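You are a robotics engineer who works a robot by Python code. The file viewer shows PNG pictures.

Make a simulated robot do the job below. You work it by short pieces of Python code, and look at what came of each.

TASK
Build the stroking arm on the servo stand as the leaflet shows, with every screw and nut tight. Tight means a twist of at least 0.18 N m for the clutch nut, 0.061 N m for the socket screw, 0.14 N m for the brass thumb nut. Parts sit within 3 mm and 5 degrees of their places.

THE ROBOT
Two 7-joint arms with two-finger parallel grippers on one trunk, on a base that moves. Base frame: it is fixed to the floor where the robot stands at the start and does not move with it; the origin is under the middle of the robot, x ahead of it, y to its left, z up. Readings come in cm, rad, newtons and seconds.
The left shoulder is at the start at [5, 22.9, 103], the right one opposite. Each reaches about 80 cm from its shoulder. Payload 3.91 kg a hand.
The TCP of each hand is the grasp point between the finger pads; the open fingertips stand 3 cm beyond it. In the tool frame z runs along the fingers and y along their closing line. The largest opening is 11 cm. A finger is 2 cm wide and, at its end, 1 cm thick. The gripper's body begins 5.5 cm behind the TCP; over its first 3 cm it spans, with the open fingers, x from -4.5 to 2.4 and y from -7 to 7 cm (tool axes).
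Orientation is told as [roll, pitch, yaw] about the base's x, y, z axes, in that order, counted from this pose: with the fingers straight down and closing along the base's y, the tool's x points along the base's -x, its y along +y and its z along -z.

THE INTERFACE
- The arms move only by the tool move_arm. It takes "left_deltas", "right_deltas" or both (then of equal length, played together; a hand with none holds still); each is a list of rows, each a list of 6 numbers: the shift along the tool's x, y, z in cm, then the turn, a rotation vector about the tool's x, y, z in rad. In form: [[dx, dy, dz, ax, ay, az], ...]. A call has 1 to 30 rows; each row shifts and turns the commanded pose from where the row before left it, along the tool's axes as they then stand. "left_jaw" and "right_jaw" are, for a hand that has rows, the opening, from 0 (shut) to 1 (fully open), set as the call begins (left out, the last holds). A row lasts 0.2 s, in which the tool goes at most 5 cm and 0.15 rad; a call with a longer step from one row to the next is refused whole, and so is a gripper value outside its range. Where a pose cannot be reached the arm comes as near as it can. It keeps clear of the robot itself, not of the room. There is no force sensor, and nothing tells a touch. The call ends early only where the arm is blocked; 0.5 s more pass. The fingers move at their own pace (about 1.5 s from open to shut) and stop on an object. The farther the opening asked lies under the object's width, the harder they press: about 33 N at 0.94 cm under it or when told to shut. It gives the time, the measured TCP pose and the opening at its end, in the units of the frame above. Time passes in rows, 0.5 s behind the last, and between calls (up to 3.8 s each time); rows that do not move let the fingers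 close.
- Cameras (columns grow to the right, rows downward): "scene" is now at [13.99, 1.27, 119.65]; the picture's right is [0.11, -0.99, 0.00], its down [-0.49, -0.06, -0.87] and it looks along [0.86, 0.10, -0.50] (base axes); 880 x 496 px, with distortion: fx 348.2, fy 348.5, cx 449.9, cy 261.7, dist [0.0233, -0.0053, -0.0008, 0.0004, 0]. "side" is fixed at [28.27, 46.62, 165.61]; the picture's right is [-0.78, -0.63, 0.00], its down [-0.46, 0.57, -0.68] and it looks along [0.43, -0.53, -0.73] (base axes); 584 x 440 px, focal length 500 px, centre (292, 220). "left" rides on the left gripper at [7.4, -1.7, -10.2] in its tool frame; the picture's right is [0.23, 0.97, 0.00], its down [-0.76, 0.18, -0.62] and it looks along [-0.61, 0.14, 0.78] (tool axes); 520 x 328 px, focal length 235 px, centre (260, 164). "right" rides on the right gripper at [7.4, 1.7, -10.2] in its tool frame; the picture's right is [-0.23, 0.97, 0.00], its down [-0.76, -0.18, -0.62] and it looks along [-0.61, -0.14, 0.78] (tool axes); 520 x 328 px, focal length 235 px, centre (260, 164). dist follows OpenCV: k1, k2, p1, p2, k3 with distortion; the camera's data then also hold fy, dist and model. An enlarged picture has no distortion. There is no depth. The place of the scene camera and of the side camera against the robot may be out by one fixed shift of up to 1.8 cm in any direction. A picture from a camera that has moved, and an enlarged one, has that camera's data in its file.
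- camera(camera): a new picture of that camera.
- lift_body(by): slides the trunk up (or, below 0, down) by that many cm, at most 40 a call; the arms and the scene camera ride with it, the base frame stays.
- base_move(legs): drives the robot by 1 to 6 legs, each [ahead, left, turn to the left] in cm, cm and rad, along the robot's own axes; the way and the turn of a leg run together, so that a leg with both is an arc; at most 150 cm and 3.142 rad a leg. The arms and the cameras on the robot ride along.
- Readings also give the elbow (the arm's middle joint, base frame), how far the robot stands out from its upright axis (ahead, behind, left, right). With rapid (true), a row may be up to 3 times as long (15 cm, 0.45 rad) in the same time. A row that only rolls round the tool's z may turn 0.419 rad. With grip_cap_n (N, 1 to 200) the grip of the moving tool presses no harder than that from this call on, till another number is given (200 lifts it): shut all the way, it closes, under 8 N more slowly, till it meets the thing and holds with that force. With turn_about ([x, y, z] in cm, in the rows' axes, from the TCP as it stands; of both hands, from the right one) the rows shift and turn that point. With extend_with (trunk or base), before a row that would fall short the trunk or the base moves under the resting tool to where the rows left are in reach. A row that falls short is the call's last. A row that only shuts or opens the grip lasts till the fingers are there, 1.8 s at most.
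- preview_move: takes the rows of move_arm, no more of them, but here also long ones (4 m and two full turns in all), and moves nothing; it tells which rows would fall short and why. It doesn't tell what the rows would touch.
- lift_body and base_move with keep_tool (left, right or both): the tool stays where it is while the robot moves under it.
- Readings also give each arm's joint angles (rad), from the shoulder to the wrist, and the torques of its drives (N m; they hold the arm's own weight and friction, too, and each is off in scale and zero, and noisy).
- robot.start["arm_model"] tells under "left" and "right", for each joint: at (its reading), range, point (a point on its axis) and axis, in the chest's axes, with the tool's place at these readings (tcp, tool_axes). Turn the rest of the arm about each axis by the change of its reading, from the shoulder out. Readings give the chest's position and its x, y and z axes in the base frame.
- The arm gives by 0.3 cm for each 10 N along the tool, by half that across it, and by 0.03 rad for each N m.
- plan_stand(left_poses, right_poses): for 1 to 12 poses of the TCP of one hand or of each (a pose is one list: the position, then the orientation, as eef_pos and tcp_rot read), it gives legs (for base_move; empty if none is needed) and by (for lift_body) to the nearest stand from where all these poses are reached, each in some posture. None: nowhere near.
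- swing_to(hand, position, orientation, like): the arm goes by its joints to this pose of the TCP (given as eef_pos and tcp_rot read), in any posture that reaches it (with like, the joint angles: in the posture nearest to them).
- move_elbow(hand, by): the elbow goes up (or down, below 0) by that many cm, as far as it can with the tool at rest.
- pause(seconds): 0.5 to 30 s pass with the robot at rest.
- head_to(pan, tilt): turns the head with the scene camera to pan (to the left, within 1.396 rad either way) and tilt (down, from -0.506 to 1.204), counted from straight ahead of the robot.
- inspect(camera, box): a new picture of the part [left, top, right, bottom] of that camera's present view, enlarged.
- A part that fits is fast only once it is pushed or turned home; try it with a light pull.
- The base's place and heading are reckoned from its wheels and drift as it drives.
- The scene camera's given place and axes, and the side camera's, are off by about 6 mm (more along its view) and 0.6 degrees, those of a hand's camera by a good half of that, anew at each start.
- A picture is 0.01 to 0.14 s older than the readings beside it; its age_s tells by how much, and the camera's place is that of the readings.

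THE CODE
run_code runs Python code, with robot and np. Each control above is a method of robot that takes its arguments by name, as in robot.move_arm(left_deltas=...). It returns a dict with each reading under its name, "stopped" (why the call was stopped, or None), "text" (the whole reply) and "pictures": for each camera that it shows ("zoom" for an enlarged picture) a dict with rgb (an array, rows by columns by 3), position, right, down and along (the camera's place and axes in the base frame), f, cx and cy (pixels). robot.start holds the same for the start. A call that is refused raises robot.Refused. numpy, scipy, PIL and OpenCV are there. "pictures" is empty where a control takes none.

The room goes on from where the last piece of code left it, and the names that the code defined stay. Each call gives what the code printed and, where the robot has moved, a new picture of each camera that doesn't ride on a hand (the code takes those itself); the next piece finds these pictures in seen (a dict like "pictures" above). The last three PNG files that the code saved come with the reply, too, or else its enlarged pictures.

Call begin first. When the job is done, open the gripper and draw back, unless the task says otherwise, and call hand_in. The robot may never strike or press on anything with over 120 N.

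Request:
begin()

```text
The code runs in /workdir/runs/start0.
t: 0.0
left_eef_pos: [31.08, 16.56, 119.72]
left_tcp_rot: [0.0, -0.001, 0.0]
left_finger_gap: 10.99
left_joint angles: [2.569, 0.658, -1.651, 1.635, 2.443, -2.011, 1.15]
left_joint torques: [7.72, -1.9, 4.06, -3.69, 0.04, -0.1, -0.01]
left_elbow: [19.09, 40.5, 124.28]
right_eef_pos: [39.29, -13.6, 117.8]
right_tcp_rot: [-0.003, -0.001, 0.001]
right_finger_gap: 10.98
right_joint angles: [2.36, 0.497, -1.588, 1.405, -0.902, 2.011, -2.086]
right_joint torques: [15.85, -0.92, 3.2, -3.81, 0.12, 0.08, 0.04]
right_elbow: [25.0, -35.84, 122.99]
trunk travel left (down, up): [-25.0, 25.3]
robot x, y, heading: [-0.1, -0.16, 0.004]
stands out: [44.0, 29.5, 46.7, 42.2]
chest position: [0.02, -0.06, 102.98]
chest axes: [[1.0, 0.0, 0.0], [0.0, 1.0, 0.0], [0.0, 0.0, 1.0]]
head pan, tilt: [0.113, 0.518]
at 0 s; pictures: scene, side
```

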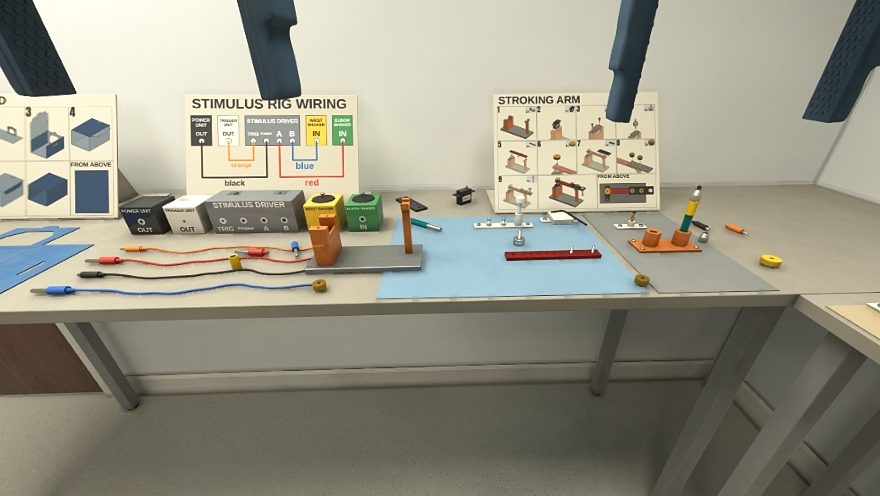

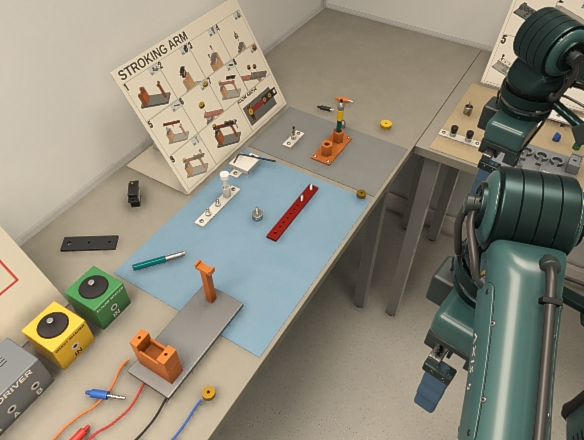

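```python
r=robot.inspect(camera="scene", box=[485,88,665,218])
print(r['text'])
r=robot.inspect(camera="side", box=[100,0,300,200])
r=robot.inspect(camera="scene", box=[380,170,720,300])
print(robot.start.keys())
print(robot.start['arm_model'])
```

```text
3.85 times; it has an f, cx and cy of its own
dict_keys(['stopped', 'text', 't', 'left_eef_pos', 'left_tcp_rot', 'left_finger_gap', 'left_joint angles', 'left_joint torques', 'left_elbow', 'right_eef_pos', 'right_tcp_rot', 'right_finger_gap', 'right_joint angles', 'right_joint torques', 'right_elbow', 'trunk travel left (down, up)', 'robot x, y, heading', 'stands out', 'chest position', 'chest axes', 'head pan, tilt', 'pictures', 'arm_model'])
{'left': {'at': [2.5686, 0.65816, -1.65091, 1.63468, 2.44398, -2.0101, 1.14982], 'range': [[-1.15192, 2.96706], [-0.40143, 2.56563], [-2.56563, 2.56563], [0.03491, 2.51327], [-2.86234, 2.86234], [-2.00713, 2.00713], [-3.00197, 3.00197]], 'point': [[5.0, 16.46, 0.0], [5.0, 22.9, 0.0], [8.99, 28.59, 6.18], [19.09, 40.29, 21.54], [23.55, 33.48, 27.02], [31.09, 16.63, 35.7], [31.09, 16.62, 30.2]], 'axis': [[0.0, -1.0, 0.0], [-0.8403, 0.0, 0.5422], [-0.4289, -0.6117, -0.6647], [0.811, 0.0633, -0.5816], [-0.3696, 0.826, -0.4256], [-0.9128, -0.4083, 0.0003], [0.0001, 0.0004, 1.0]], 'slides': [False, False, False, False, False, False, False], 'tcp': [31.08, 16.62, 16.7], 'tool_axes': [[-1.0, 0.0004, 0.0001], [0.0004, 1.0, -0.0004], [-0.0001, -0.0004, -1.0]]}, 'right': {'at': [2.35899, 0.49742, -1.58825, 1.40534, -0.90303, 2.00992, -2.08619], 'range': [[-1.15192, 2.96706], [-0.40143, 2.56563], [-2.56563, 2.56563], [0.03491, 2.51327], [-2.86234, 2.86234], [-2.00713, 2.00713], [-3.00197, 3.00197]], 'point': [[5.0, -16.46, 0.0], [5.0, -22.9, 0.0], [10.76, -27.34, 5.8], [24.91, -35.93, 19.97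], [30.29, -29.6, 25.17], [39.39, -13.52, 33.82], [39.39, -13.52, 28.32]], 'axis': [[0.0, -1.0, 0.0], [0.7091, 0.0, -0.7051], [0.6196, -0.4771, 0.6232], [-0.7032, 0.0153, 0.7109], [0.4459, 0.7882, 0.4242], [-0.8703, 0.4926, -0.0004], [-0.0002, -0.0012, -1.0]], 'slides': [False, False, False, False, False, False, False], 'tcp': [39.39, -13.54, 14.82], 'tool_axes': [[-1.0, -0.0004, 0.0002], [-0.0004, 1.0, -0.0012], [-0.0002, -0.0012, -1.0]]}}
at 0 s; pictures: 002_zoom.png, 003_zoom.png, 004_zoom.png
```

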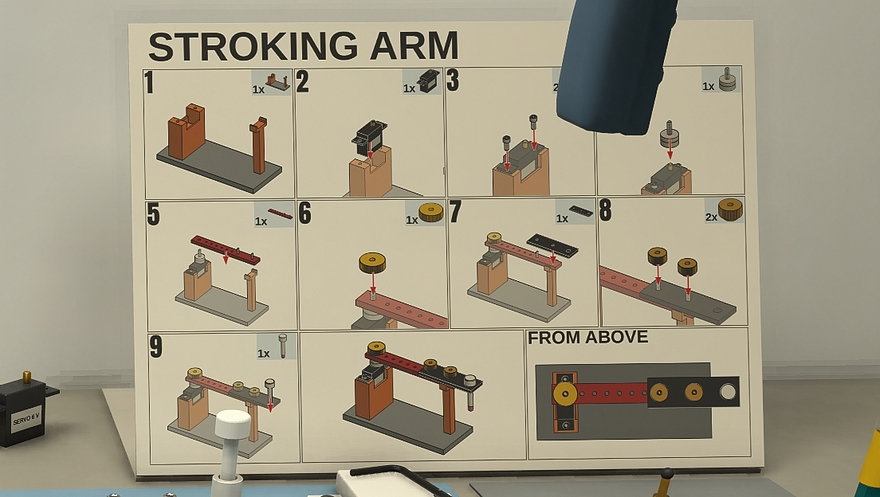

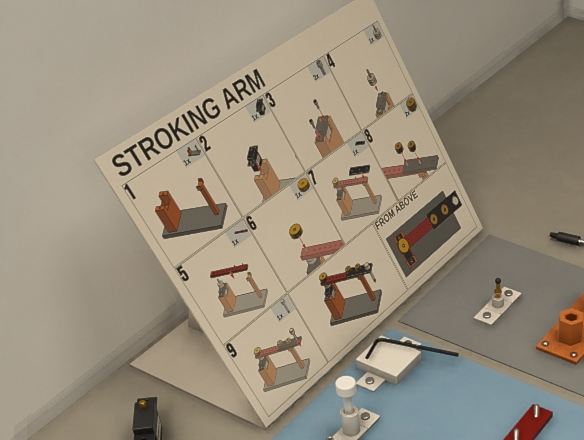

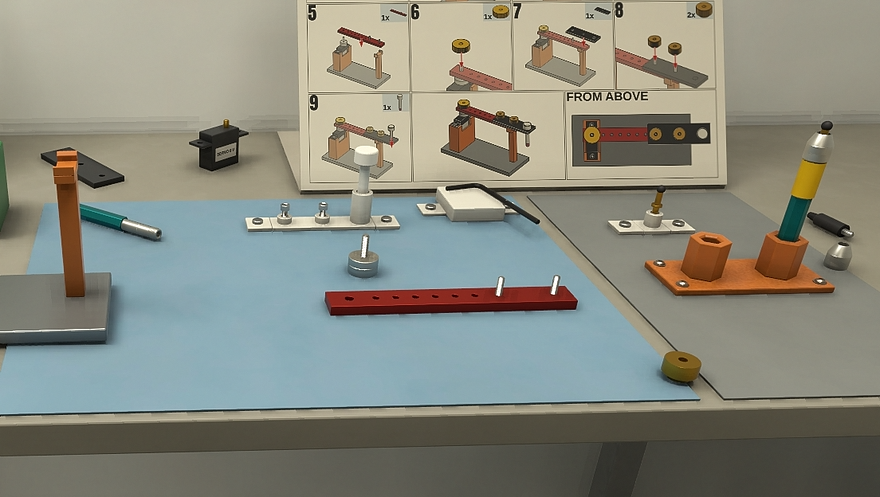

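```python
from PIL import Image
import cv2
def save(a,name):
    Image.fromarray(np.asarray(a).astype(np.uint8)).save(name)
ims=[]
for b in ([495,104,585,160],[570,104,660,160],[495,155,585,211],[570,155,660,211]):
    r=robot.inspect(camera="scene", box=b); ims.append(r['pictures']['zoom']['rgb']); print(r['text'], ims[-1].shape)
save(np.vstack([np.hstack(ims[:2]),np.hstack(ims[2:])]),'leaf.png')
ims=[]
for b in ([290,190,436,280],[430,180,576,270],[540,170,686,260],[660,180,806,270]):
    r=robot.inspect(camera="scene", box=b); ims.append(r['pictures']['zoom']['rgb']); print(r['text'], ims[-1].shape)
save(np.vstack([np.hstack(ims[:2]),np.hstack(ims[2:])]),'parts.png')
ims=[]
for b in ([110,245,270,405],[180,145,340,305],[270,80,430,240],[40,160,200,320]):
    r=robot.inspect(camera="side", box=b); ims.append(r['pictures']['zoom']['rgb']); print(r['text'], ims[-1].shape)
save(np.vstack([np.hstack(ims[:2]),np.hstack(ims[2:])]),'parts2.png')
```

```text
8.93 times; it has an f, cx and cy of its own (497, 880, 3)
8.91 times; it has an f, cx and cy of its own (497, 880, 3)
8.89 times; it has an f, cx and cy of its own (497, 880, 3)
8.89 times; it has an f, cx and cy of its own (497, 880, 3)
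5.54 times; it has an f, cx and cy of its own (497, 880, 3)
5.54 times; it has an f, cx and cy of its own (497, 880, 3)
5.55 times; it has an f, cx and cy of its own (497, 880, 3)
5.58 times; it has an f, cx and cy of its own (497, 880, 3)
2.75 times; it has an f, cx and cy of its own (440, 584, 3)
2.75 times; it has an f, cx and cy of its own (440, 584, 3)
2.75 times; it has an f, cx and cy of its own (440, 584, 3)
2.75 times; it has an f, cx and cy of its own (440, 584, 3)
at 0 s; pictures: leaf.png, parts.png, parts2.png
```

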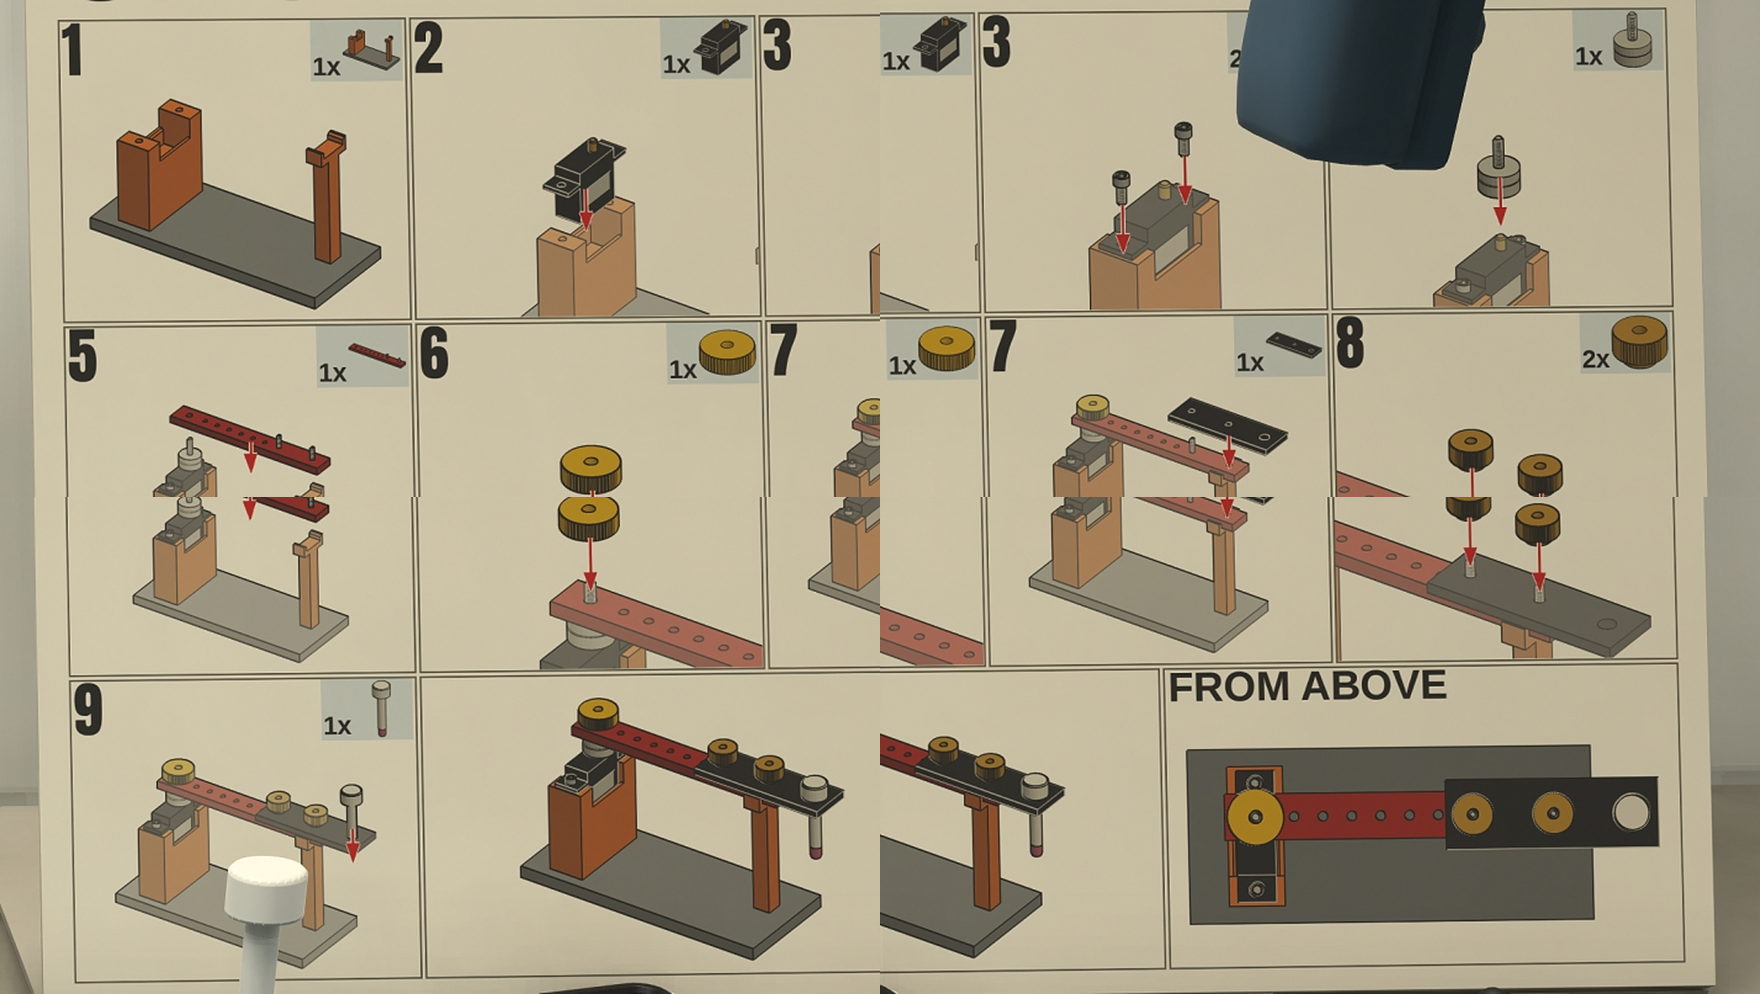

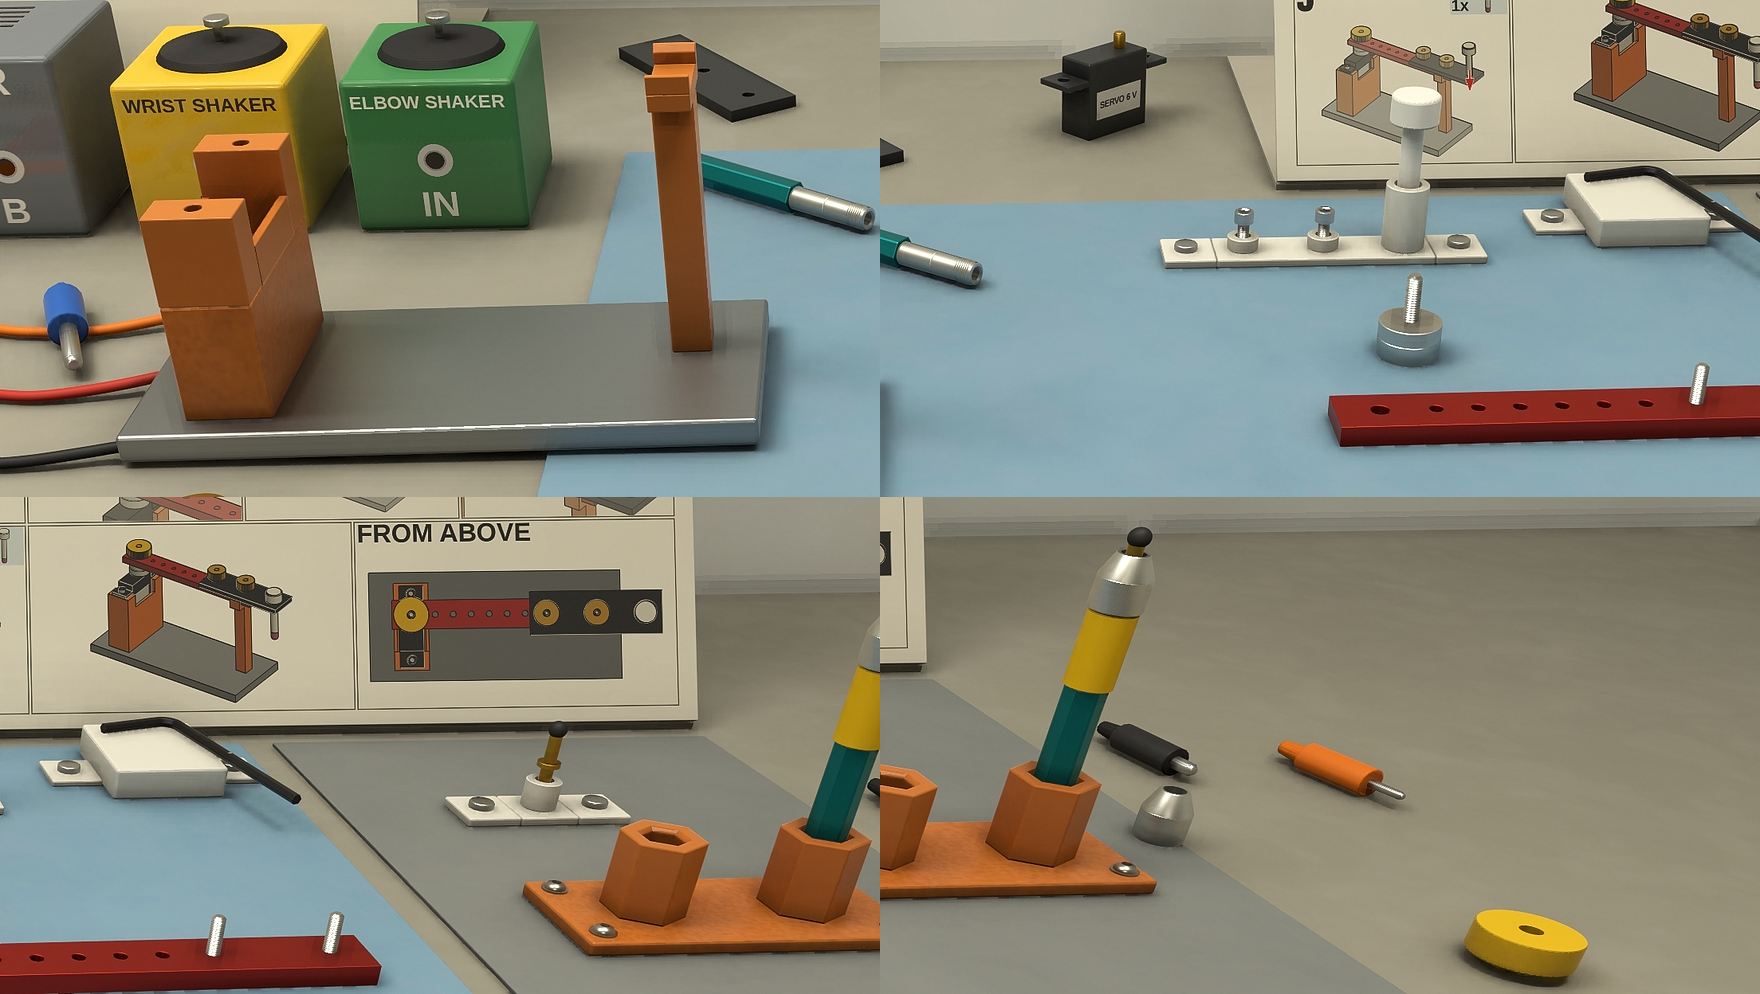

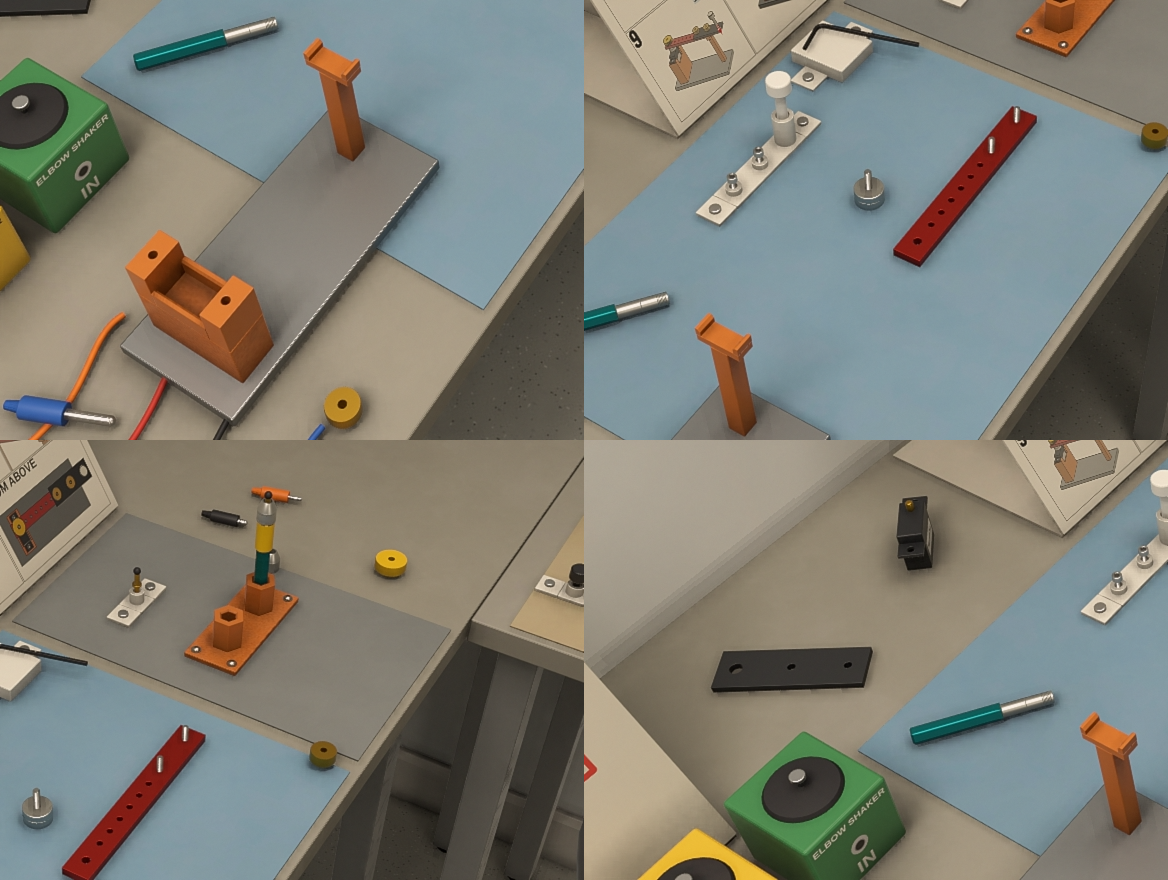

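```python
from scipy.spatial.transform import Rotation as Rot
np.set_printoptions(precision=3,suppress=True,linewidth=160)
def ray(p,u,v):
    if 'dist' in p and p.get('dist') is not None and np.any(np.array(p['dist'])!=0):
        K=np.array([[p['f'],0,p['cx']],[0,p.get('fy',p['f']),p['cy']],[0,0,1.]])
        x,y=cv2.undistortPoints(np.array([[[u,v]]],float),K,np.array(p['dist'],float))[0,0]
    else:
        x=(u-p['cx'])/p['f']; y=(v-p['cy'])/p.get('fy',p['f'])
    d=np.array(p['along'])+x*np.array(p['right'])+y*np.array(p['down'])
    return np.array(p['position'],float),d/np.linalg.norm(d)
def tri(*obs):
    A=np.zeros((3,3));b=np.zeros(3);rs=[]
    for p,u,v in obs:
        o,d=ray(p,u,v);M=np.eye(3)-np.outer(d,d);A+=M;b+=M@o;rs.append((o,M))
    x=np.linalg.solve(A,b)
    return x,[round(float(np.linalg.norm(M@(x-o))),3) for o,M in rs]
def onz(p,u,v,z):
    o,d=ray(p,u,v);return o+d*(z-o[2])/d[2]
def proj(p,X):
    X=np.array(X,float)-np.array(p['position']);z=X@np.array(p['along'])
    x=X@np.array(p['right'])/z;y=X@np.array(p['down'])/z
    if 'dist' in p and p.get('dist') is not None:
        k1,k2,p1,p2,k3=p['dist'];r2=x*x+y*y;k=1+k1*r2+k2*r2*r2+k3*r2**3
        x,y=x*k+2*p1*x*y+p2*(r2+2*x*x),y*k+p1*(r2+2*y*y)+2*p2*x*y
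    return np.array([p['cx']+p['f']*x,p['cy']+p.get('fy',p['f'])*y]).T
S0=robot.start['pictures']['scene'];D0=robot.start['pictures']['side']
print({k:v for k,v in S0.items() if k!='rgb'});print({k:v for k,v in D0.items() if k!='rgb'})
pts={'brass1':((319.5,283.5),(209,392)),'brass2':((642,277.5),(361.5,192.5)),'yellow':((771,258),(386,123)),'hubtop':((519,230),(256,208)),'servo_shaft':((469.5,186),(131,183)),'brush':((520,196.5),(224,174)),'hole_near':((317,229),(165,353.5)),'hole_far':((326,216.5),(138.5,337.5)),'armhole':((513,254.5),(274,232.5)),'stud2':((594,246),(311,185))}
for k,(a,b) in pts.items(): print(k,*tri((S0,*a),(D0,*b)))
```

```text
{'position': array([ 13.99,   1.27, 119.65]), 'right': array([ 0.113, -0.994,  0.   ]), 'down': array([-0.493, -0.056, -0.868]), 'along': array([ 0.863,  0.099, -0.496]), 'f': 348.2, 'cx': 449.9, 'cy': 261.7, 'fy': 348.5, 'dist': array([ 0.023, -0.005, -0.001,  0.   ,  0.   ]), 'model': 'radial', 'age_s': 0.036}
{'position': array([ 28.27,  46.62, 165.61]), 'right': array([-0.777, -0.63 ,  0.   ]), 'down': array([-0.463,  0.57 , -0.679]), 'along': array([ 0.428, -0.527, -0.734]), 'f': 499.7, 'cx': 292.0, 'cy': 220.0, 'age_s': 0.094}
brass1 [60.236 28.443 87.521] [0.123, 0.123]
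brass2 [ 66.415 -24.79   88.571] [0.03, 0.03]
yellow [ 75.642 -49.769  88.732] [0.097, 0.097]
hubtop [80.32  -5.462 89.974] [0.115, 0.115]
servo_shaft [106.399   6.433  90.538] [0.047, 0.047]
brush [89.577 -5.863 93.952] [0.186, 0.186]
hole_near [66.803 30.27  94.635] [0.402, 0.402]
hole_far [72.204 31.042 94.685] [0.348, 0.348]
armhole [74.4   -4.253 87.427] [0.143, 0.143]
stud2 [ 76.295 -19.336  89.045] [0.026, 0.026]
at 0 s; pictures: none, as the robot has not moved
```

```python
a=robot.camera(camera='left');b=robot.camera(camera='right')
print(a['text'])
print({k:v for k,v in a['pictures']['left'].items() if k!='rgb'})
save(np.hstack([a['pictures']['left']['rgb'],b['pictures']['right']['rgb']]),'hands.png')
r=robot.head_to(pan=0,tilt=1.2)
print(r['text'])
```

```text
taken
{'position': array([ 23.61,  14.78, 130.03]), 'right': array([-0.227,  0.974, -0.001]), 'down': array([0.761, 0.178, 0.623]), 'along': array([ 0.607,  0.141, -0.782]), 'f': 234.8, 'cx': 260.0, 'cy': 164.0, 'age_s': 0.029}
t: 1.4
left_eef_pos: [31.08, 16.56, 119.72]
left_tcp_rot: [0.0, -0.001, 0.0]
left_finger_gap: 10.99
left_joint angles: [2.569, 0.658, -1.651, 1.635, 2.443, -2.011, 1.15]
left_joint torques: [7.71, -1.92, 4.09, -3.63, 0.04, -0.11, -0.01]
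left_elbow: [19.09, 40.5, 124.28]
right_eef_pos: [39.29, -13.6, 117.8]
right_tcp_rot: [-0.003, -0.001, 0.001]
right_finger_gap: 10.98
right_joint angles: [2.36, 0.497, -1.588, 1.405, -0.902, 2.011, -2.086]
right_joint torques: [15.57, -0.37, 2.98, -3.78, 0.1, 0.08, 0.05]
right_elbow: [25.0, -35.84, 122.99]
trunk travel left (down, up): [-25.0, 25.3]
robot x, y, heading: [-0.1, -0.16, 0.004]
stands out: [44.0, 29.5, 46.7, 42.2]
chest position: [0.02, -0.06, 102.98]
chest axes: [[1.0, 0.0, 0.0], [0.0, 1.0, 0.0], [0.0, 0.0, 1.0]]
head pan, tilt: [-0.002, 1.199]
at 1 s; pictures: scene, side, hands.png
```

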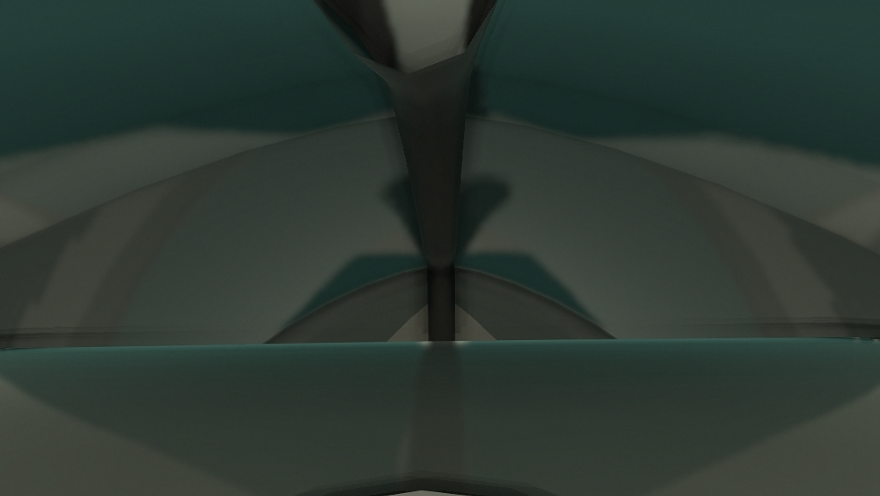

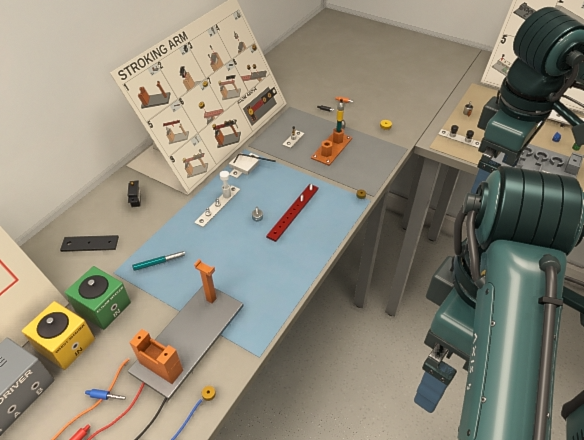

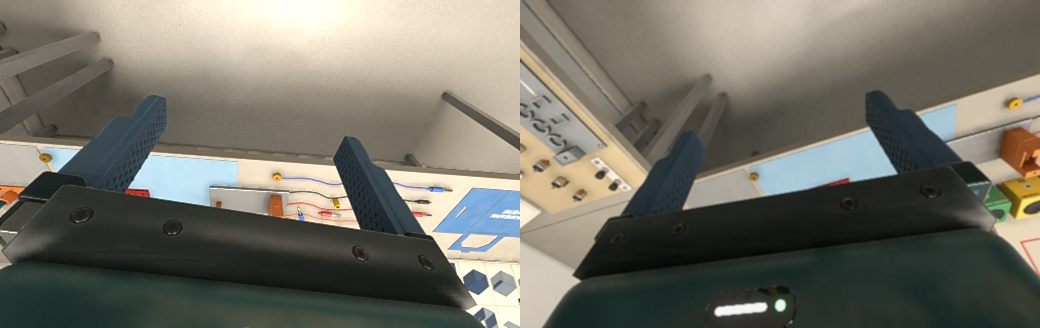

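```python
from scipy.optimize import least_squares
R0=np.diag([-1.,1,-1])
def Rrpy(r): return Rot.from_euler('xyz',r).as_matrix()@R0
def rpyR(R): return Rot.from_matrix(R@R0.T).as_euler('xyz')
def RZ(a): return Rot.from_euler('z',a).as_matrix()
def RY(a): return Rot.from_euler('y',a).as_matrix()
def RX(a): return Rot.from_euler('x',a).as_matrix()
def RV(v): return Rot.from_rotvec(v).as_matrix()
def LOG(R): return Rot.from_matrix(R).as_rotvec()
ST={}
def upd(r):
    for k,v in r.items():
        if k not in('pictures','text'): ST[k]=v
    if r.get('stopped'): print('STOPPED:',r['stopped'])
    return r
def P(h): return np.array(ST[h+'_eef_pos'],float)
def Rm(h): return Rrpy(ST[h+'_tcp_rot'])
def Q(h): return np.array(ST[h+'_joint angles'],float)
def TQ(h): return np.array(ST[h+'_joint torques'],float)
def gap(h): return ST[h+'_finger_gap']
def show(h): print(h,'p',P(h),'rpy',np.array(ST[h+'_tcp_rot']),'gap',gap(h),'q',Q(h),'tq',TQ(h))
AM=robot.start['arm_model']
def fk(h,q,full=False):
    m=AM[h];R=np.eye(3);t=np.zeros(3);pts=[];axs=[]
    for i in range(7):
        a=np.array(m['axis'][i]);a=a/np.linalg.norm(a);p=np.array(m['point'][i])
        pts.append(R@p+t);axs.append(R@a)
        Ri=RV(a*(q[i]-m['at'][i]));t=t+R@(p-Ri@p);R=R@Ri
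    pos=R@np.array(m['tcp'])+t;Rt=R@np.array(m['tool_axes']).T
    return (pos,Rt,np.array(pts),np.array(axs)) if full else (pos,Rt)
r=upd(robot.head_to(pan=0,tilt=0.55))
print(type(r['left_eef_pos']),repr(r['left_eef_pos']),repr(r['left_tcp_rot']),repr(r['left_joint angles']),repr(r['left_joint torques']),repr(r['left_finger_gap']))
print(fk('left',Q('left')))
for nm,pose in {'stand':[69,30,99,0,0,0],'servo':[105,7,91,0,0,-0.8],'plate':[97,17,89,0,0,0],'key':[90,-18,90,0,0,0],'yellow':[75.6,-49.8,90,0,0,0]}.items():
    for h in('left','right'):
        try:
            r=robot.plan_stand(**{h+'_poses':[pose]});print(nm,h,r['text'])
        except Exception as e: print(nm,h,e)
```

```text
<class 'list'> [31.08, 16.56, 119.72] [0.0, -0.001, 0.0] [2.569, 0.658, -1.651, 1.635, 2.443, -2.011, 1.15] [7.66, -1.9, 4.06, -3.63, 0.04, -0.09, -0.01] 10.99
(array([31.078, 16.638, 16.702]), array([[-1.   ,  0.   ,  0.001],
       [ 0.   ,  1.   ,  0.001],
       [-0.001,  0.001, -1.   ]]))
stand left legs: [[22.5, 0.0, 0.0]]
by: 0.0
stand right legs: [[30.0, 22.5, 0.0]]
by: 0.0
servo left legs: [[45.0, -22.5, 0.0], [0.0, 0.0, -0.262]]
by: 0.0
servo right legs: [[37.5, 0.0, 0.0], [0.0, 0.0, 1.047]]
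by: 0.0
plate left legs: [[45.0, 0.0, 0.0]]
by: 0.0
plate right legs: [[37.5, 15.0, 0.0], [0.0, 0.0, 0.524]]
by: 0.0
key left legs: [[45.0, -15.0, 0.0]]
by: 0.0
key right legs: [[37.5, 0.0, 0.0]]
by: 0.0
yellow left legs: [[37.5, -30.0, 0.0], [0.0, 0.0, -0.262]]
by: 0.0
yellow right legs: [[30.0, -7.5, 0.0]]
by: 0.0
at 3 s; pictures: scene, side
```

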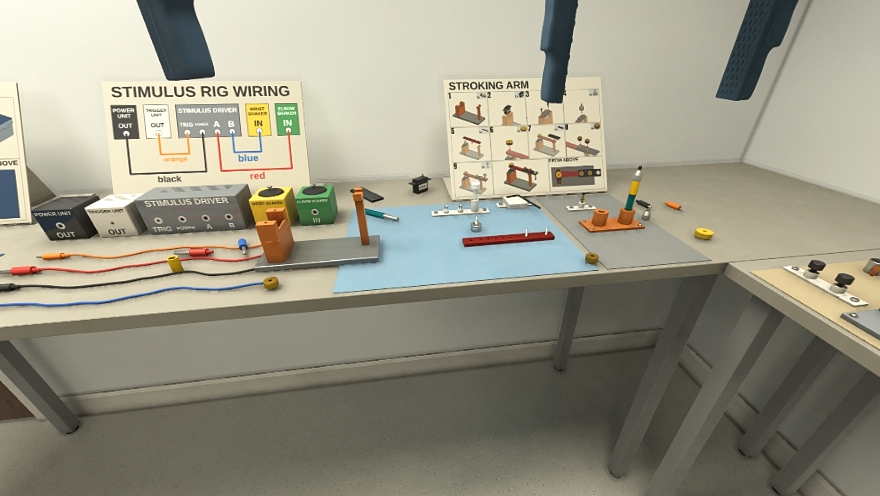

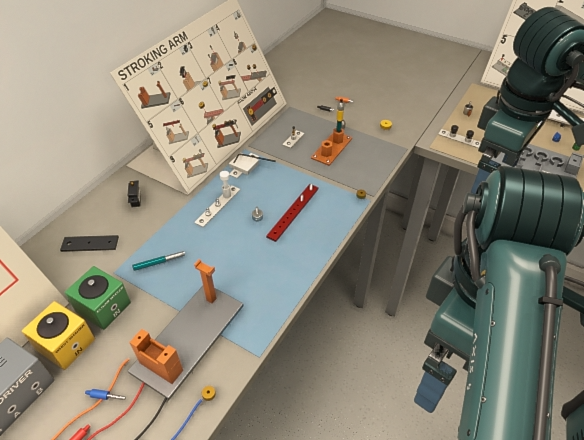

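```python
def rows_to(p0,Ra,p1,Rb,step=2.5,astep=0.12,nmin=1,rv=None):
    p0=np.array(p0,float);p1=np.array(p1,float)
    if rv is None: rv=LOG(Ra.T@Rb)
    n=max(nmin,int(np.ceil(np.linalg.norm(p1-p0)/step)),int(np.ceil(np.linalg.norm(rv)/astep)))
    rows=[];R=Ra.copy()
    for i in range(n):
        rows.append(list(R.T@(p1-p0)/n)+list(rv/n));R=R@RV(rv/n)
    return [[float(x) for x in r] for r in rows]
def play(h,rows,jaw=None,**kw):
    r=None
    for i in range(0,len(rows),30):
        a={h+'_deltas':rows[i:i+30]}
        if jaw is not None: a[h+'_jaw']=float(jaw)
        r=upd(robot.move_arm(**a,**kw))
        if r.get('stopped'): break
    return r
def goto(h,p,R=None,step=2.5,astep=0.12,jaw=None,**kw):
    if R is None: R=Rm(h)
    r=play(h,rows_to(P(h),Rm(h),p,R,step,astep),jaw,**kw)
    e=P(h)-np.array(p);ea=LOG(Rm(h)@R.T)
    if np.linalg.norm(e)>0.2 or np.linalg.norm(ea)>0.02: print('goto err',e,ea)
    return r
def roll(h,a,rate=0.3,jaw=None,dz=0,**kw):
    n=max(1,int(np.ceil(abs(a)/rate)))
    return play(h,[[0,0,dz/n,0,0,a/n]]*n,jaw,**kw)
def cam(c):
    r=robot.camera(camera=c);return r['pictures'][c]
def zoom(c,box):
    r=robot.inspect(camera=c,box=[float(x) for x in box]);return r['pictures']['zoom']
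r=roll('left',0.5);show('left');print(r['text']);print(r['pictures'].keys())
```

```text
left p [ 31.07  16.55 119.73] rpy [-0.002  0.001 -0.505] gap 10.99 q [ 2.562  0.66  -1.641  1.635  2.442 -2.014  0.649] tq [ 7.47 -1.49  4.09 -3.58 -0.01 -0.16  0.05]
t: 3.6
left_eef_pos: [31.07, 16.55, 119.73]
left_tcp_rot: [-0.002, 0.001, -0.505]
left_finger_gap: 10.99
left_joint angles: [2.562, 0.66, -1.641, 1.635, 2.442, -2.014, 0.649]
left_joint torques: [7.47, -1.49, 4.09, -3.58, -0.01, -0.16, 0.05]
left_elbow: [19.29, 40.09, 124.43]
right_eef_pos: [39.29, -13.6, 117.8]
right_tcp_rot: [-0.003, -0.001, 0.001]
right_finger_gap: 10.98
right_joint angles: [2.36, 0.497, -1.588, 1.405, -0.902, 2.009, -2.086]
right_joint torques: [15.57, -0.41, 3.27, -3.73, 0.11, 0.1, 0.03]
right_elbow: [25.0, -35.84, 122.99]
left joints allow a turn about the tool's z of: [3.665, -2.618]
trunk travel left (down, up): [-25.0, 25.3]
robot x, y, heading: [-0.1, -0.16, 0.004]
stands out: [44.0, 29.5, 46.7, 42.2]
chest position: [0.02, -0.06, 102.99]
chest axes: [[1.0, 0.0, 0.0], [0.0, 1.0, 0.0], [0.0, 0.0, 1.0]]
head pan, tilt: [-0.002, 0.548]
dict_keys([])
at 4 s; pictures: scene, side
```

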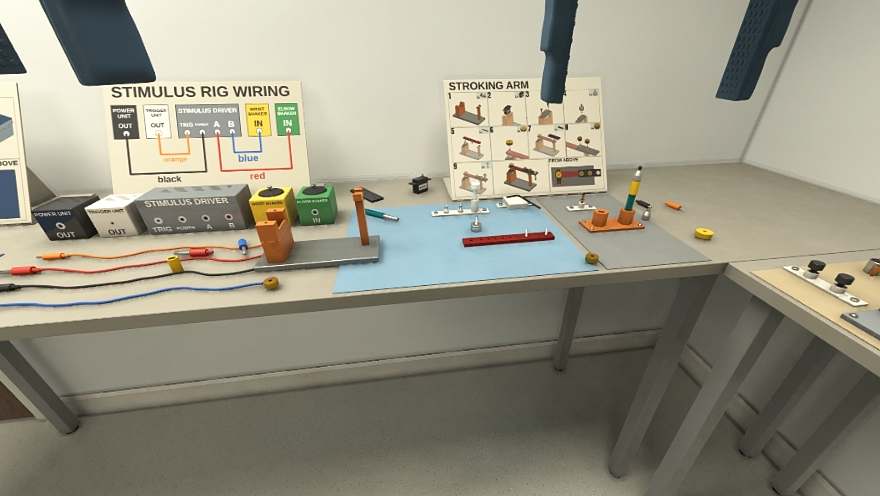

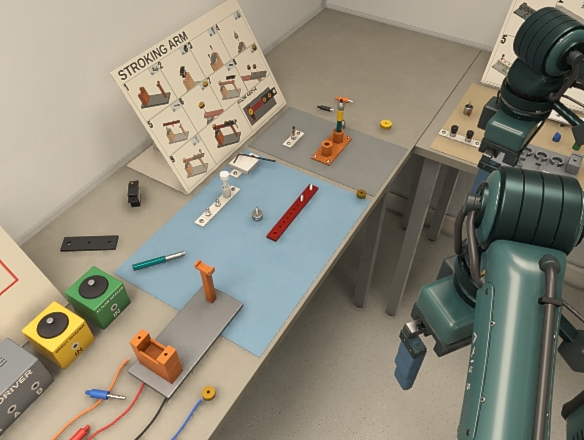

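```python
goto('left',[40,22,116],Rrpy([0,0,-0.5]))
r=roll('left',2.0);show('left')
b1=cam('left')
goto('left',[35,35,114])
r=roll('left',-0.3);show('left')
b2=cam('left')
save(cv2.resize(np.hstack([b1['rgb'],b2['rgb']]),None,fx=1.6,fy=1.6),'hands.png')
```

```text
goto err [ 0.01  0.21 -0.03] [-0.001  0.003  0.   ]
left p [ 40.09  22.11 115.93] rpy [ 0.003 -0.002 -2.496] gap 10.99 q [ 2.485  0.7   -1.836  1.499  2.248 -1.955 -1.656] tq [ 9.56 -2.49  5.25 -3.14  0.03 -0.21 -0.06]
goto err [-0.16  0.13  0.29] [-0.002 -0.001  0.   ]
left p [ 34.82  35.24 114.25] rpy [ 0.002 -0.001 -2.196] gap 10.99 q [ 2.819  1.019 -2.197  1.656  2.204 -2.009 -1.616] tq [ 7.27 -7.57  5.12 -3.01  0.08 -0.2  -0.01]
at 9 s; pictures: scene, side, hands.png
```

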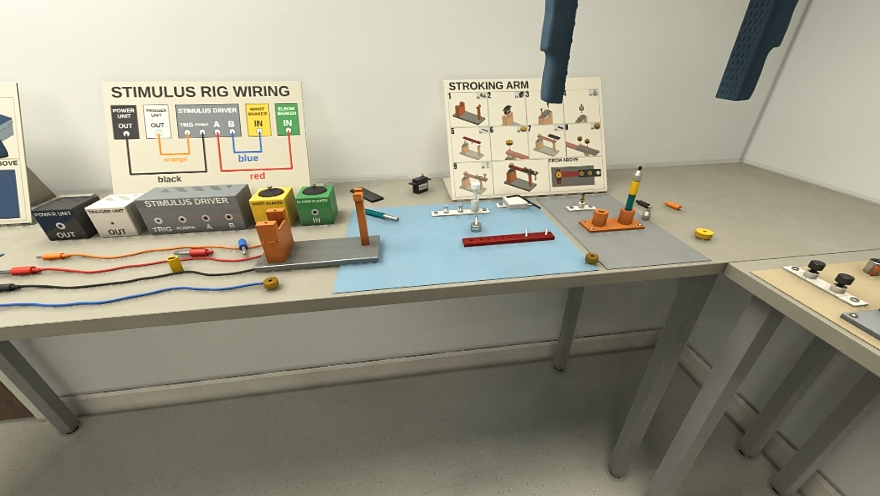

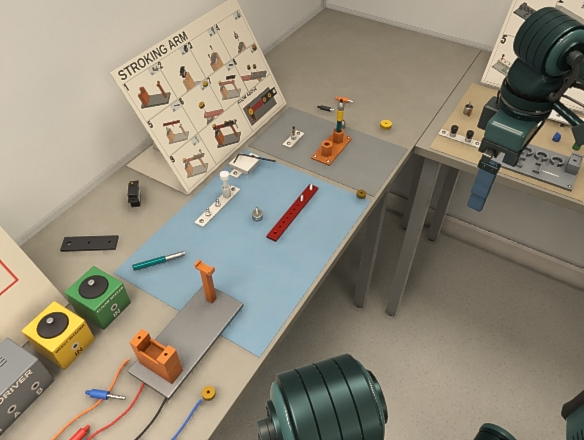

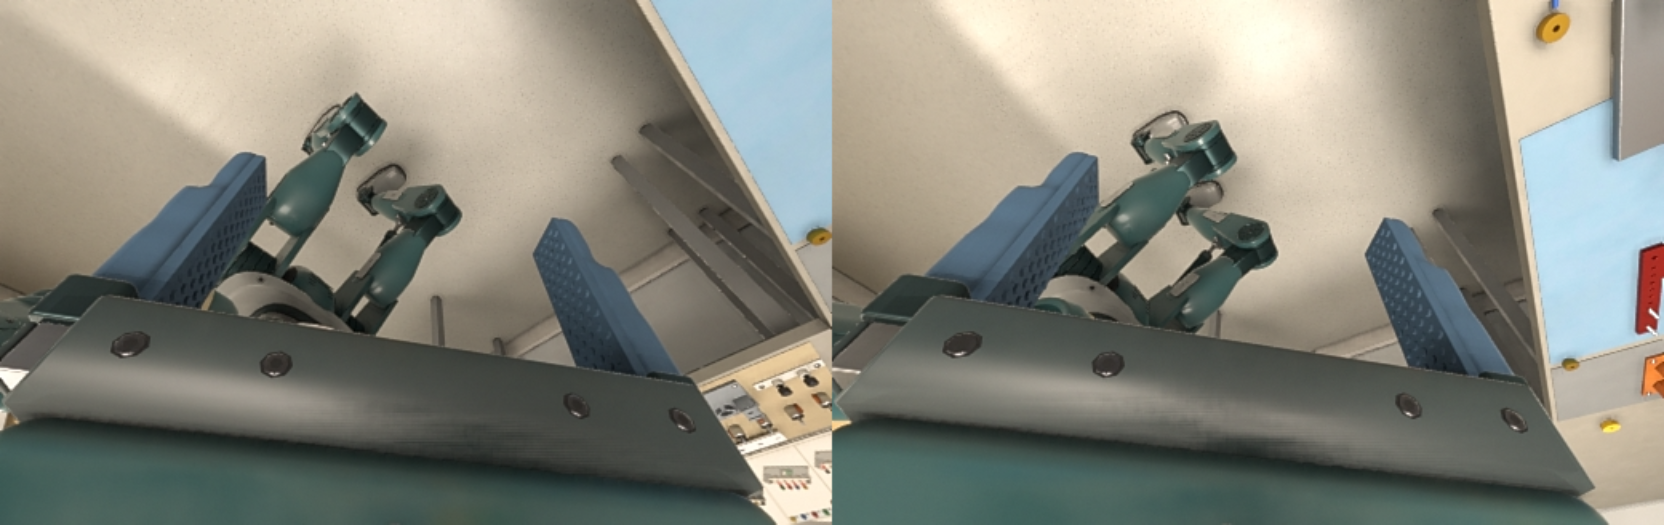

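```python
for uv in [(5,310),(200,306),(400,302),(600,298),(790,294)]: print('edge',onz(S0,*uv,86.5))
for uv in [(797,295),(878,345)]: print('edge2',onz(S0,*uv,86.5))
for uv in [(130,408),(600,393)]: print('foot',onz(S0,*uv,0))
print('wall base',onz(S0,430,190,86.5),onz(S0,800,186,86.5))
print('knee',tri((b1,375/1.6,140/1.6),(b2,(1225-832)/1.6,165/1.6)))
print('pelvis',tri((b1,272/1.6,287/1.6),(b2,(1098-832)/1.6,287/1.6)))
goto('left',[42,30,105],Rrpy([0,0,-2.6]))
show('left')
goto('left',[42,30,105],RZ(-2.6)@RY(-0.55)@R0)
show('left');b3=cam('left')
goto('left',[30,40,105],RZ(-2.1)@RY(-0.55)@R0)
show('left');b4=cam('left')
save(cv2.resize(np.hstack([b3['rgb'],b4['rgb']]),None,fx=1.6,fy=1.6),'hands.png')
```

```text
edge [49.221 73.138 86.5  ]
edge [53.384 44.92  86.5  ]
edge [57.865 14.292 86.5  ]
edge [ 62.627 -17.594  86.5  ]
edge [ 67.315 -48.231  86.5  ]
edge2 [ 67.136 -49.128  86.5  ]
edge2 [ 55.821 -51.185  86.5  ]
foot [ 91.792 137.45    0.   ]
foot [119.855 -49.41    0.   ]
wall base [113.889  18.672  86.5  ] [128.737 -91.143  86.5  ]
knee (array([18.424, 10.036, 42.811]), [0.582, 0.582])
pelvis (array([-7.781,  8.075, 71.558]), [0.592, 0.592])
goto err [-0.07 -0.09 -0.31] [ 0.008  0.002 -0.001]
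left p [ 41.93  29.91 104.69] rpy [-0.008  0.003 -2.601] gap 10.99 q [ 2.473  0.937 -2.103  1.714  2.089 -1.738 -1.923] tq [ 9.28 -4.36  5.78 -2.84 -0.08 -0.03 -0.02]
goto err [ 0.24 -0.06  0.14] [-0.007 -0.003  0.002]
left p [ 42.24  29.94 105.14] rpy [ 0.009 -0.551 -2.603] gap 10.99 q [ 2.269  0.836 -2.096  1.318  2.484 -2.004 -2.072] tq [11.72 -4.17  5.8  -1.99  0.46 -0.35  0.  ]
goto err [ 0.68 -0.79 -0.05] [-0.    -0.001 -0.034]
left p [ 30.68  39.21 104.95] rpy [ 0.001 -0.55  -2.135] gap 10.99 q [ 2.918  1.333 -2.539  1.679  2.443 -2.016 -1.651] tq [  5.7  -10.65   6.22  -1.67   0.47  -0.22  -0.06]
at 14 s; pictures: scene, side, hands.png
```

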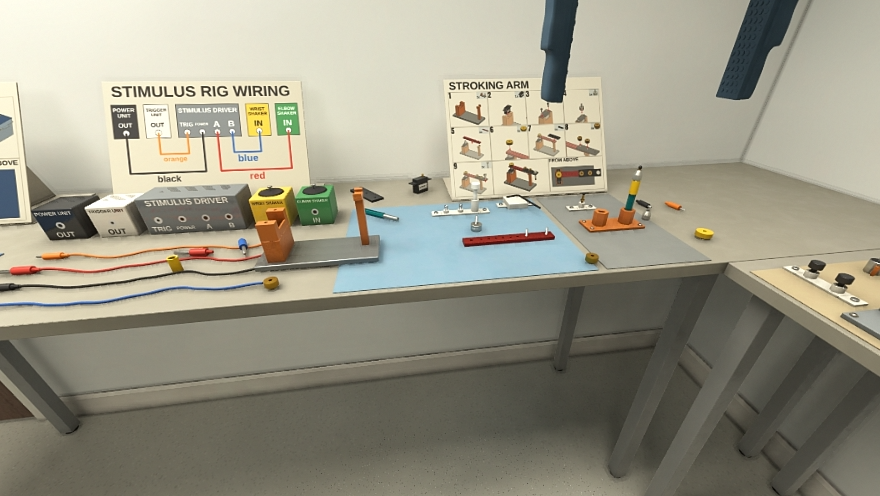

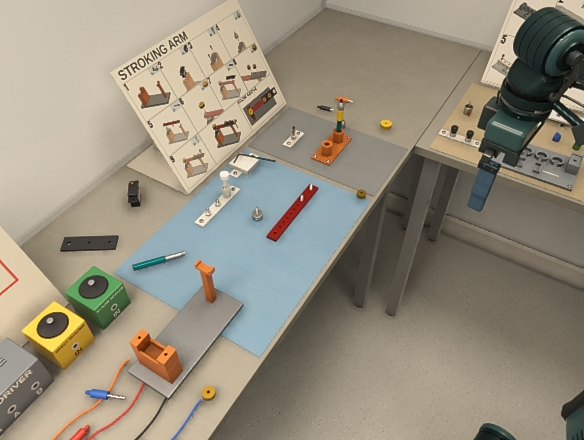

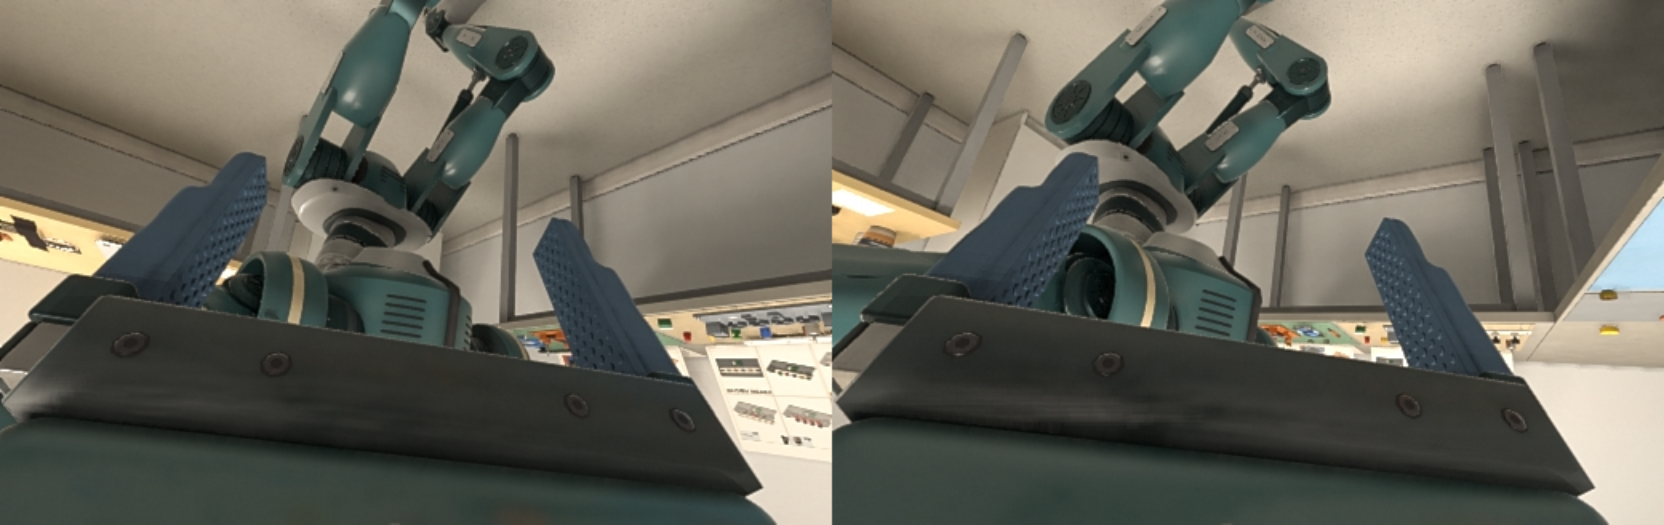

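```python
print('chest',tri((b3,455/1.6,290/1.6),(b4,(1255-832)/1.6,290/1.6)))
print('chest low',tri((b3,425/1.6,261/1.6),(b4,(1220-832)/1.6,258/1.6)))
print('pelvis',tri((b3,337/1.6,194/1.6),(b4,(1125-832)/1.6,158/1.6)))
goto('left',[38,30,104],RZ(-2.1)@R0)
roll('left',-2.1)
goto('right',[39,-20,106],R0)
r=upd(robot.lift_body(by=12));show('left');show('right')
r=upd(robot.base_move(legs=[[0,0,0.144],[33,3,0]]));print(r['text'])
r=upd(robot.head_to(pan=0,tilt=0.75))
```

```text
chest (array([15.429, -0.525, 94.216]), [0.073, 0.073])
chest low (array([ 9.144,  0.25 , 88.944]), [0.147, 0.147])
pelvis (array([-5.41 , 10.627, 75.757]), [0.347, 0.347])
goto err [ 0.32 -0.36  0.06] [ 0.005 -0.002 -0.003]
left p [ 38.37  29.86 116.  ] rpy [ 0.    -0.003 -0.001] gap 10.99 q [ 2.566  1.023 -2.143  1.868  2.11  -1.737  0.744] tq [ 8.78 -5.89  5.9  -3.04  0.13 -0.2  -0.05]
right p [ 39.   -19.93 117.84] rpy [-0.003 -0.001  0.001] gap 10.98 q [ 2.335  0.799 -1.815  1.819 -0.986  1.752 -2.135] tq [15.5  -3.26  4.26 -3.8   0.18  0.22  0.03]
t: 24.4
left_eef_pos: [65.17, 42.75, 116.05]
left_tcp_rot: [0.002, -0.002, 0.15]
left_finger_gap: 10.99
left_joint angles: [2.566, 1.023, -2.142, 1.866, 2.11, -1.738, 0.744]
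left_joint torques: [8.39, -5.08, 5.74, -2.85, 0.04, -0.12, -0.02]
left_elbow: [40.05, 58.0, 129.05]
right_eef_pos: [73.1, -6.29, 118.09]
right_tcp_rot: [-0.003, -0.002, 0.148]
right_finger_gap: 10.98
right_joint angles: [2.337, 0.798, -1.813, 1.817, -0.984, 1.754, -2.135]
right_joint torques: [15.58, -2.56, 3.86, -3.99, 0.18, 0.11, 0.03]
right_elbow: [59.83, -32.69, 130.37]
trunk travel left (down, up): [-36.9, 13.4]
robot x, y, heading: [31.76, 7.36, 0.144]
stands out: [43.7, 29.5, 55.7, 50.4]
chest position: [31.7, 7.6, 114.79]
chest axes: [[0.989, 0.1476, -0.0003], [-0.1476, 0.989, 0.0], [0.0002, 0.0001, 1.0]]
head pan, tilt: [-0.002, 0.548]
at 25 s; pictures: scene, side
```

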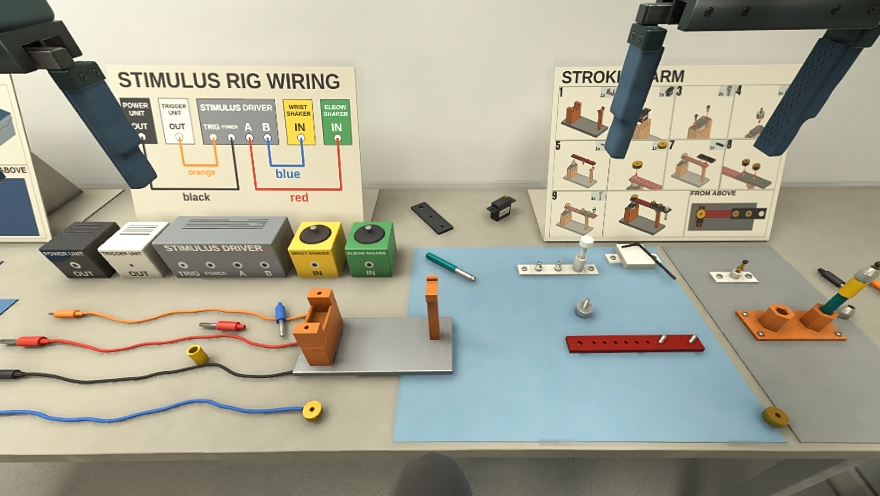

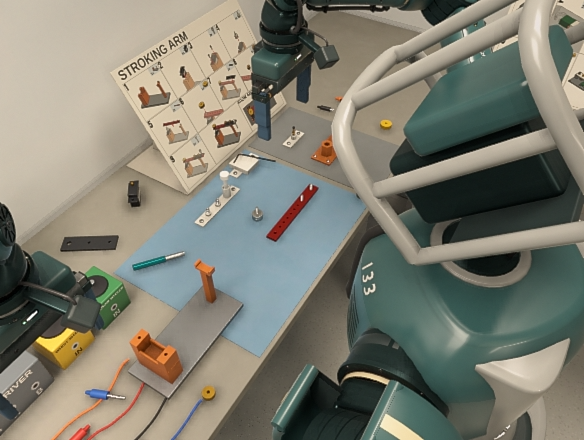

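```python
YT=0.148
def RT(yaw=0,pitch=0,rollx=0): return RZ(YT+yaw)@RY(pitch)@RX(rollx)@R0
goto('left',[66,30,108],RT());goto('right',[75,-10,104],RT())
show('left');show('right')
a=cam('left');b=cam('right')
def up(p): return p['rgb'][::-1,::-1]
save(cv2.resize(np.hstack([a['rgb'],b['rgb']]),None,fx=1.7,fy=1.7,interpolation=cv2.INTER_CUBIC),'hands.png')
```

```text
goto err [-0.21 -0.04  0.01] [ 0.004 -0.001  0.002]
goto err [ 0.19  0.1  -0.15] [-0.001 -0.002 -0.   ]
left p [ 65.81  30.01 108.02] rpy [ 0.    -0.002  0.15 ] gap 10.99 q [ 2.398  0.747 -2.119  2.066  2.115 -1.379  1.1  ] tq [ 9.38 -2.31  5.18 -2.96  0.03 -0.1   0.  ]
right p [ 75.19  -9.9  103.85] rpy [-0.001 -0.002  0.148] gap 10.98 q [ 2.105  0.965 -1.95   2.002 -1.274  1.515 -2.173] tq [14.74 -3.48  4.02 -2.18  0.08  0.04  0.01]
at 29 s; pictures: scene, side, hands.png
```

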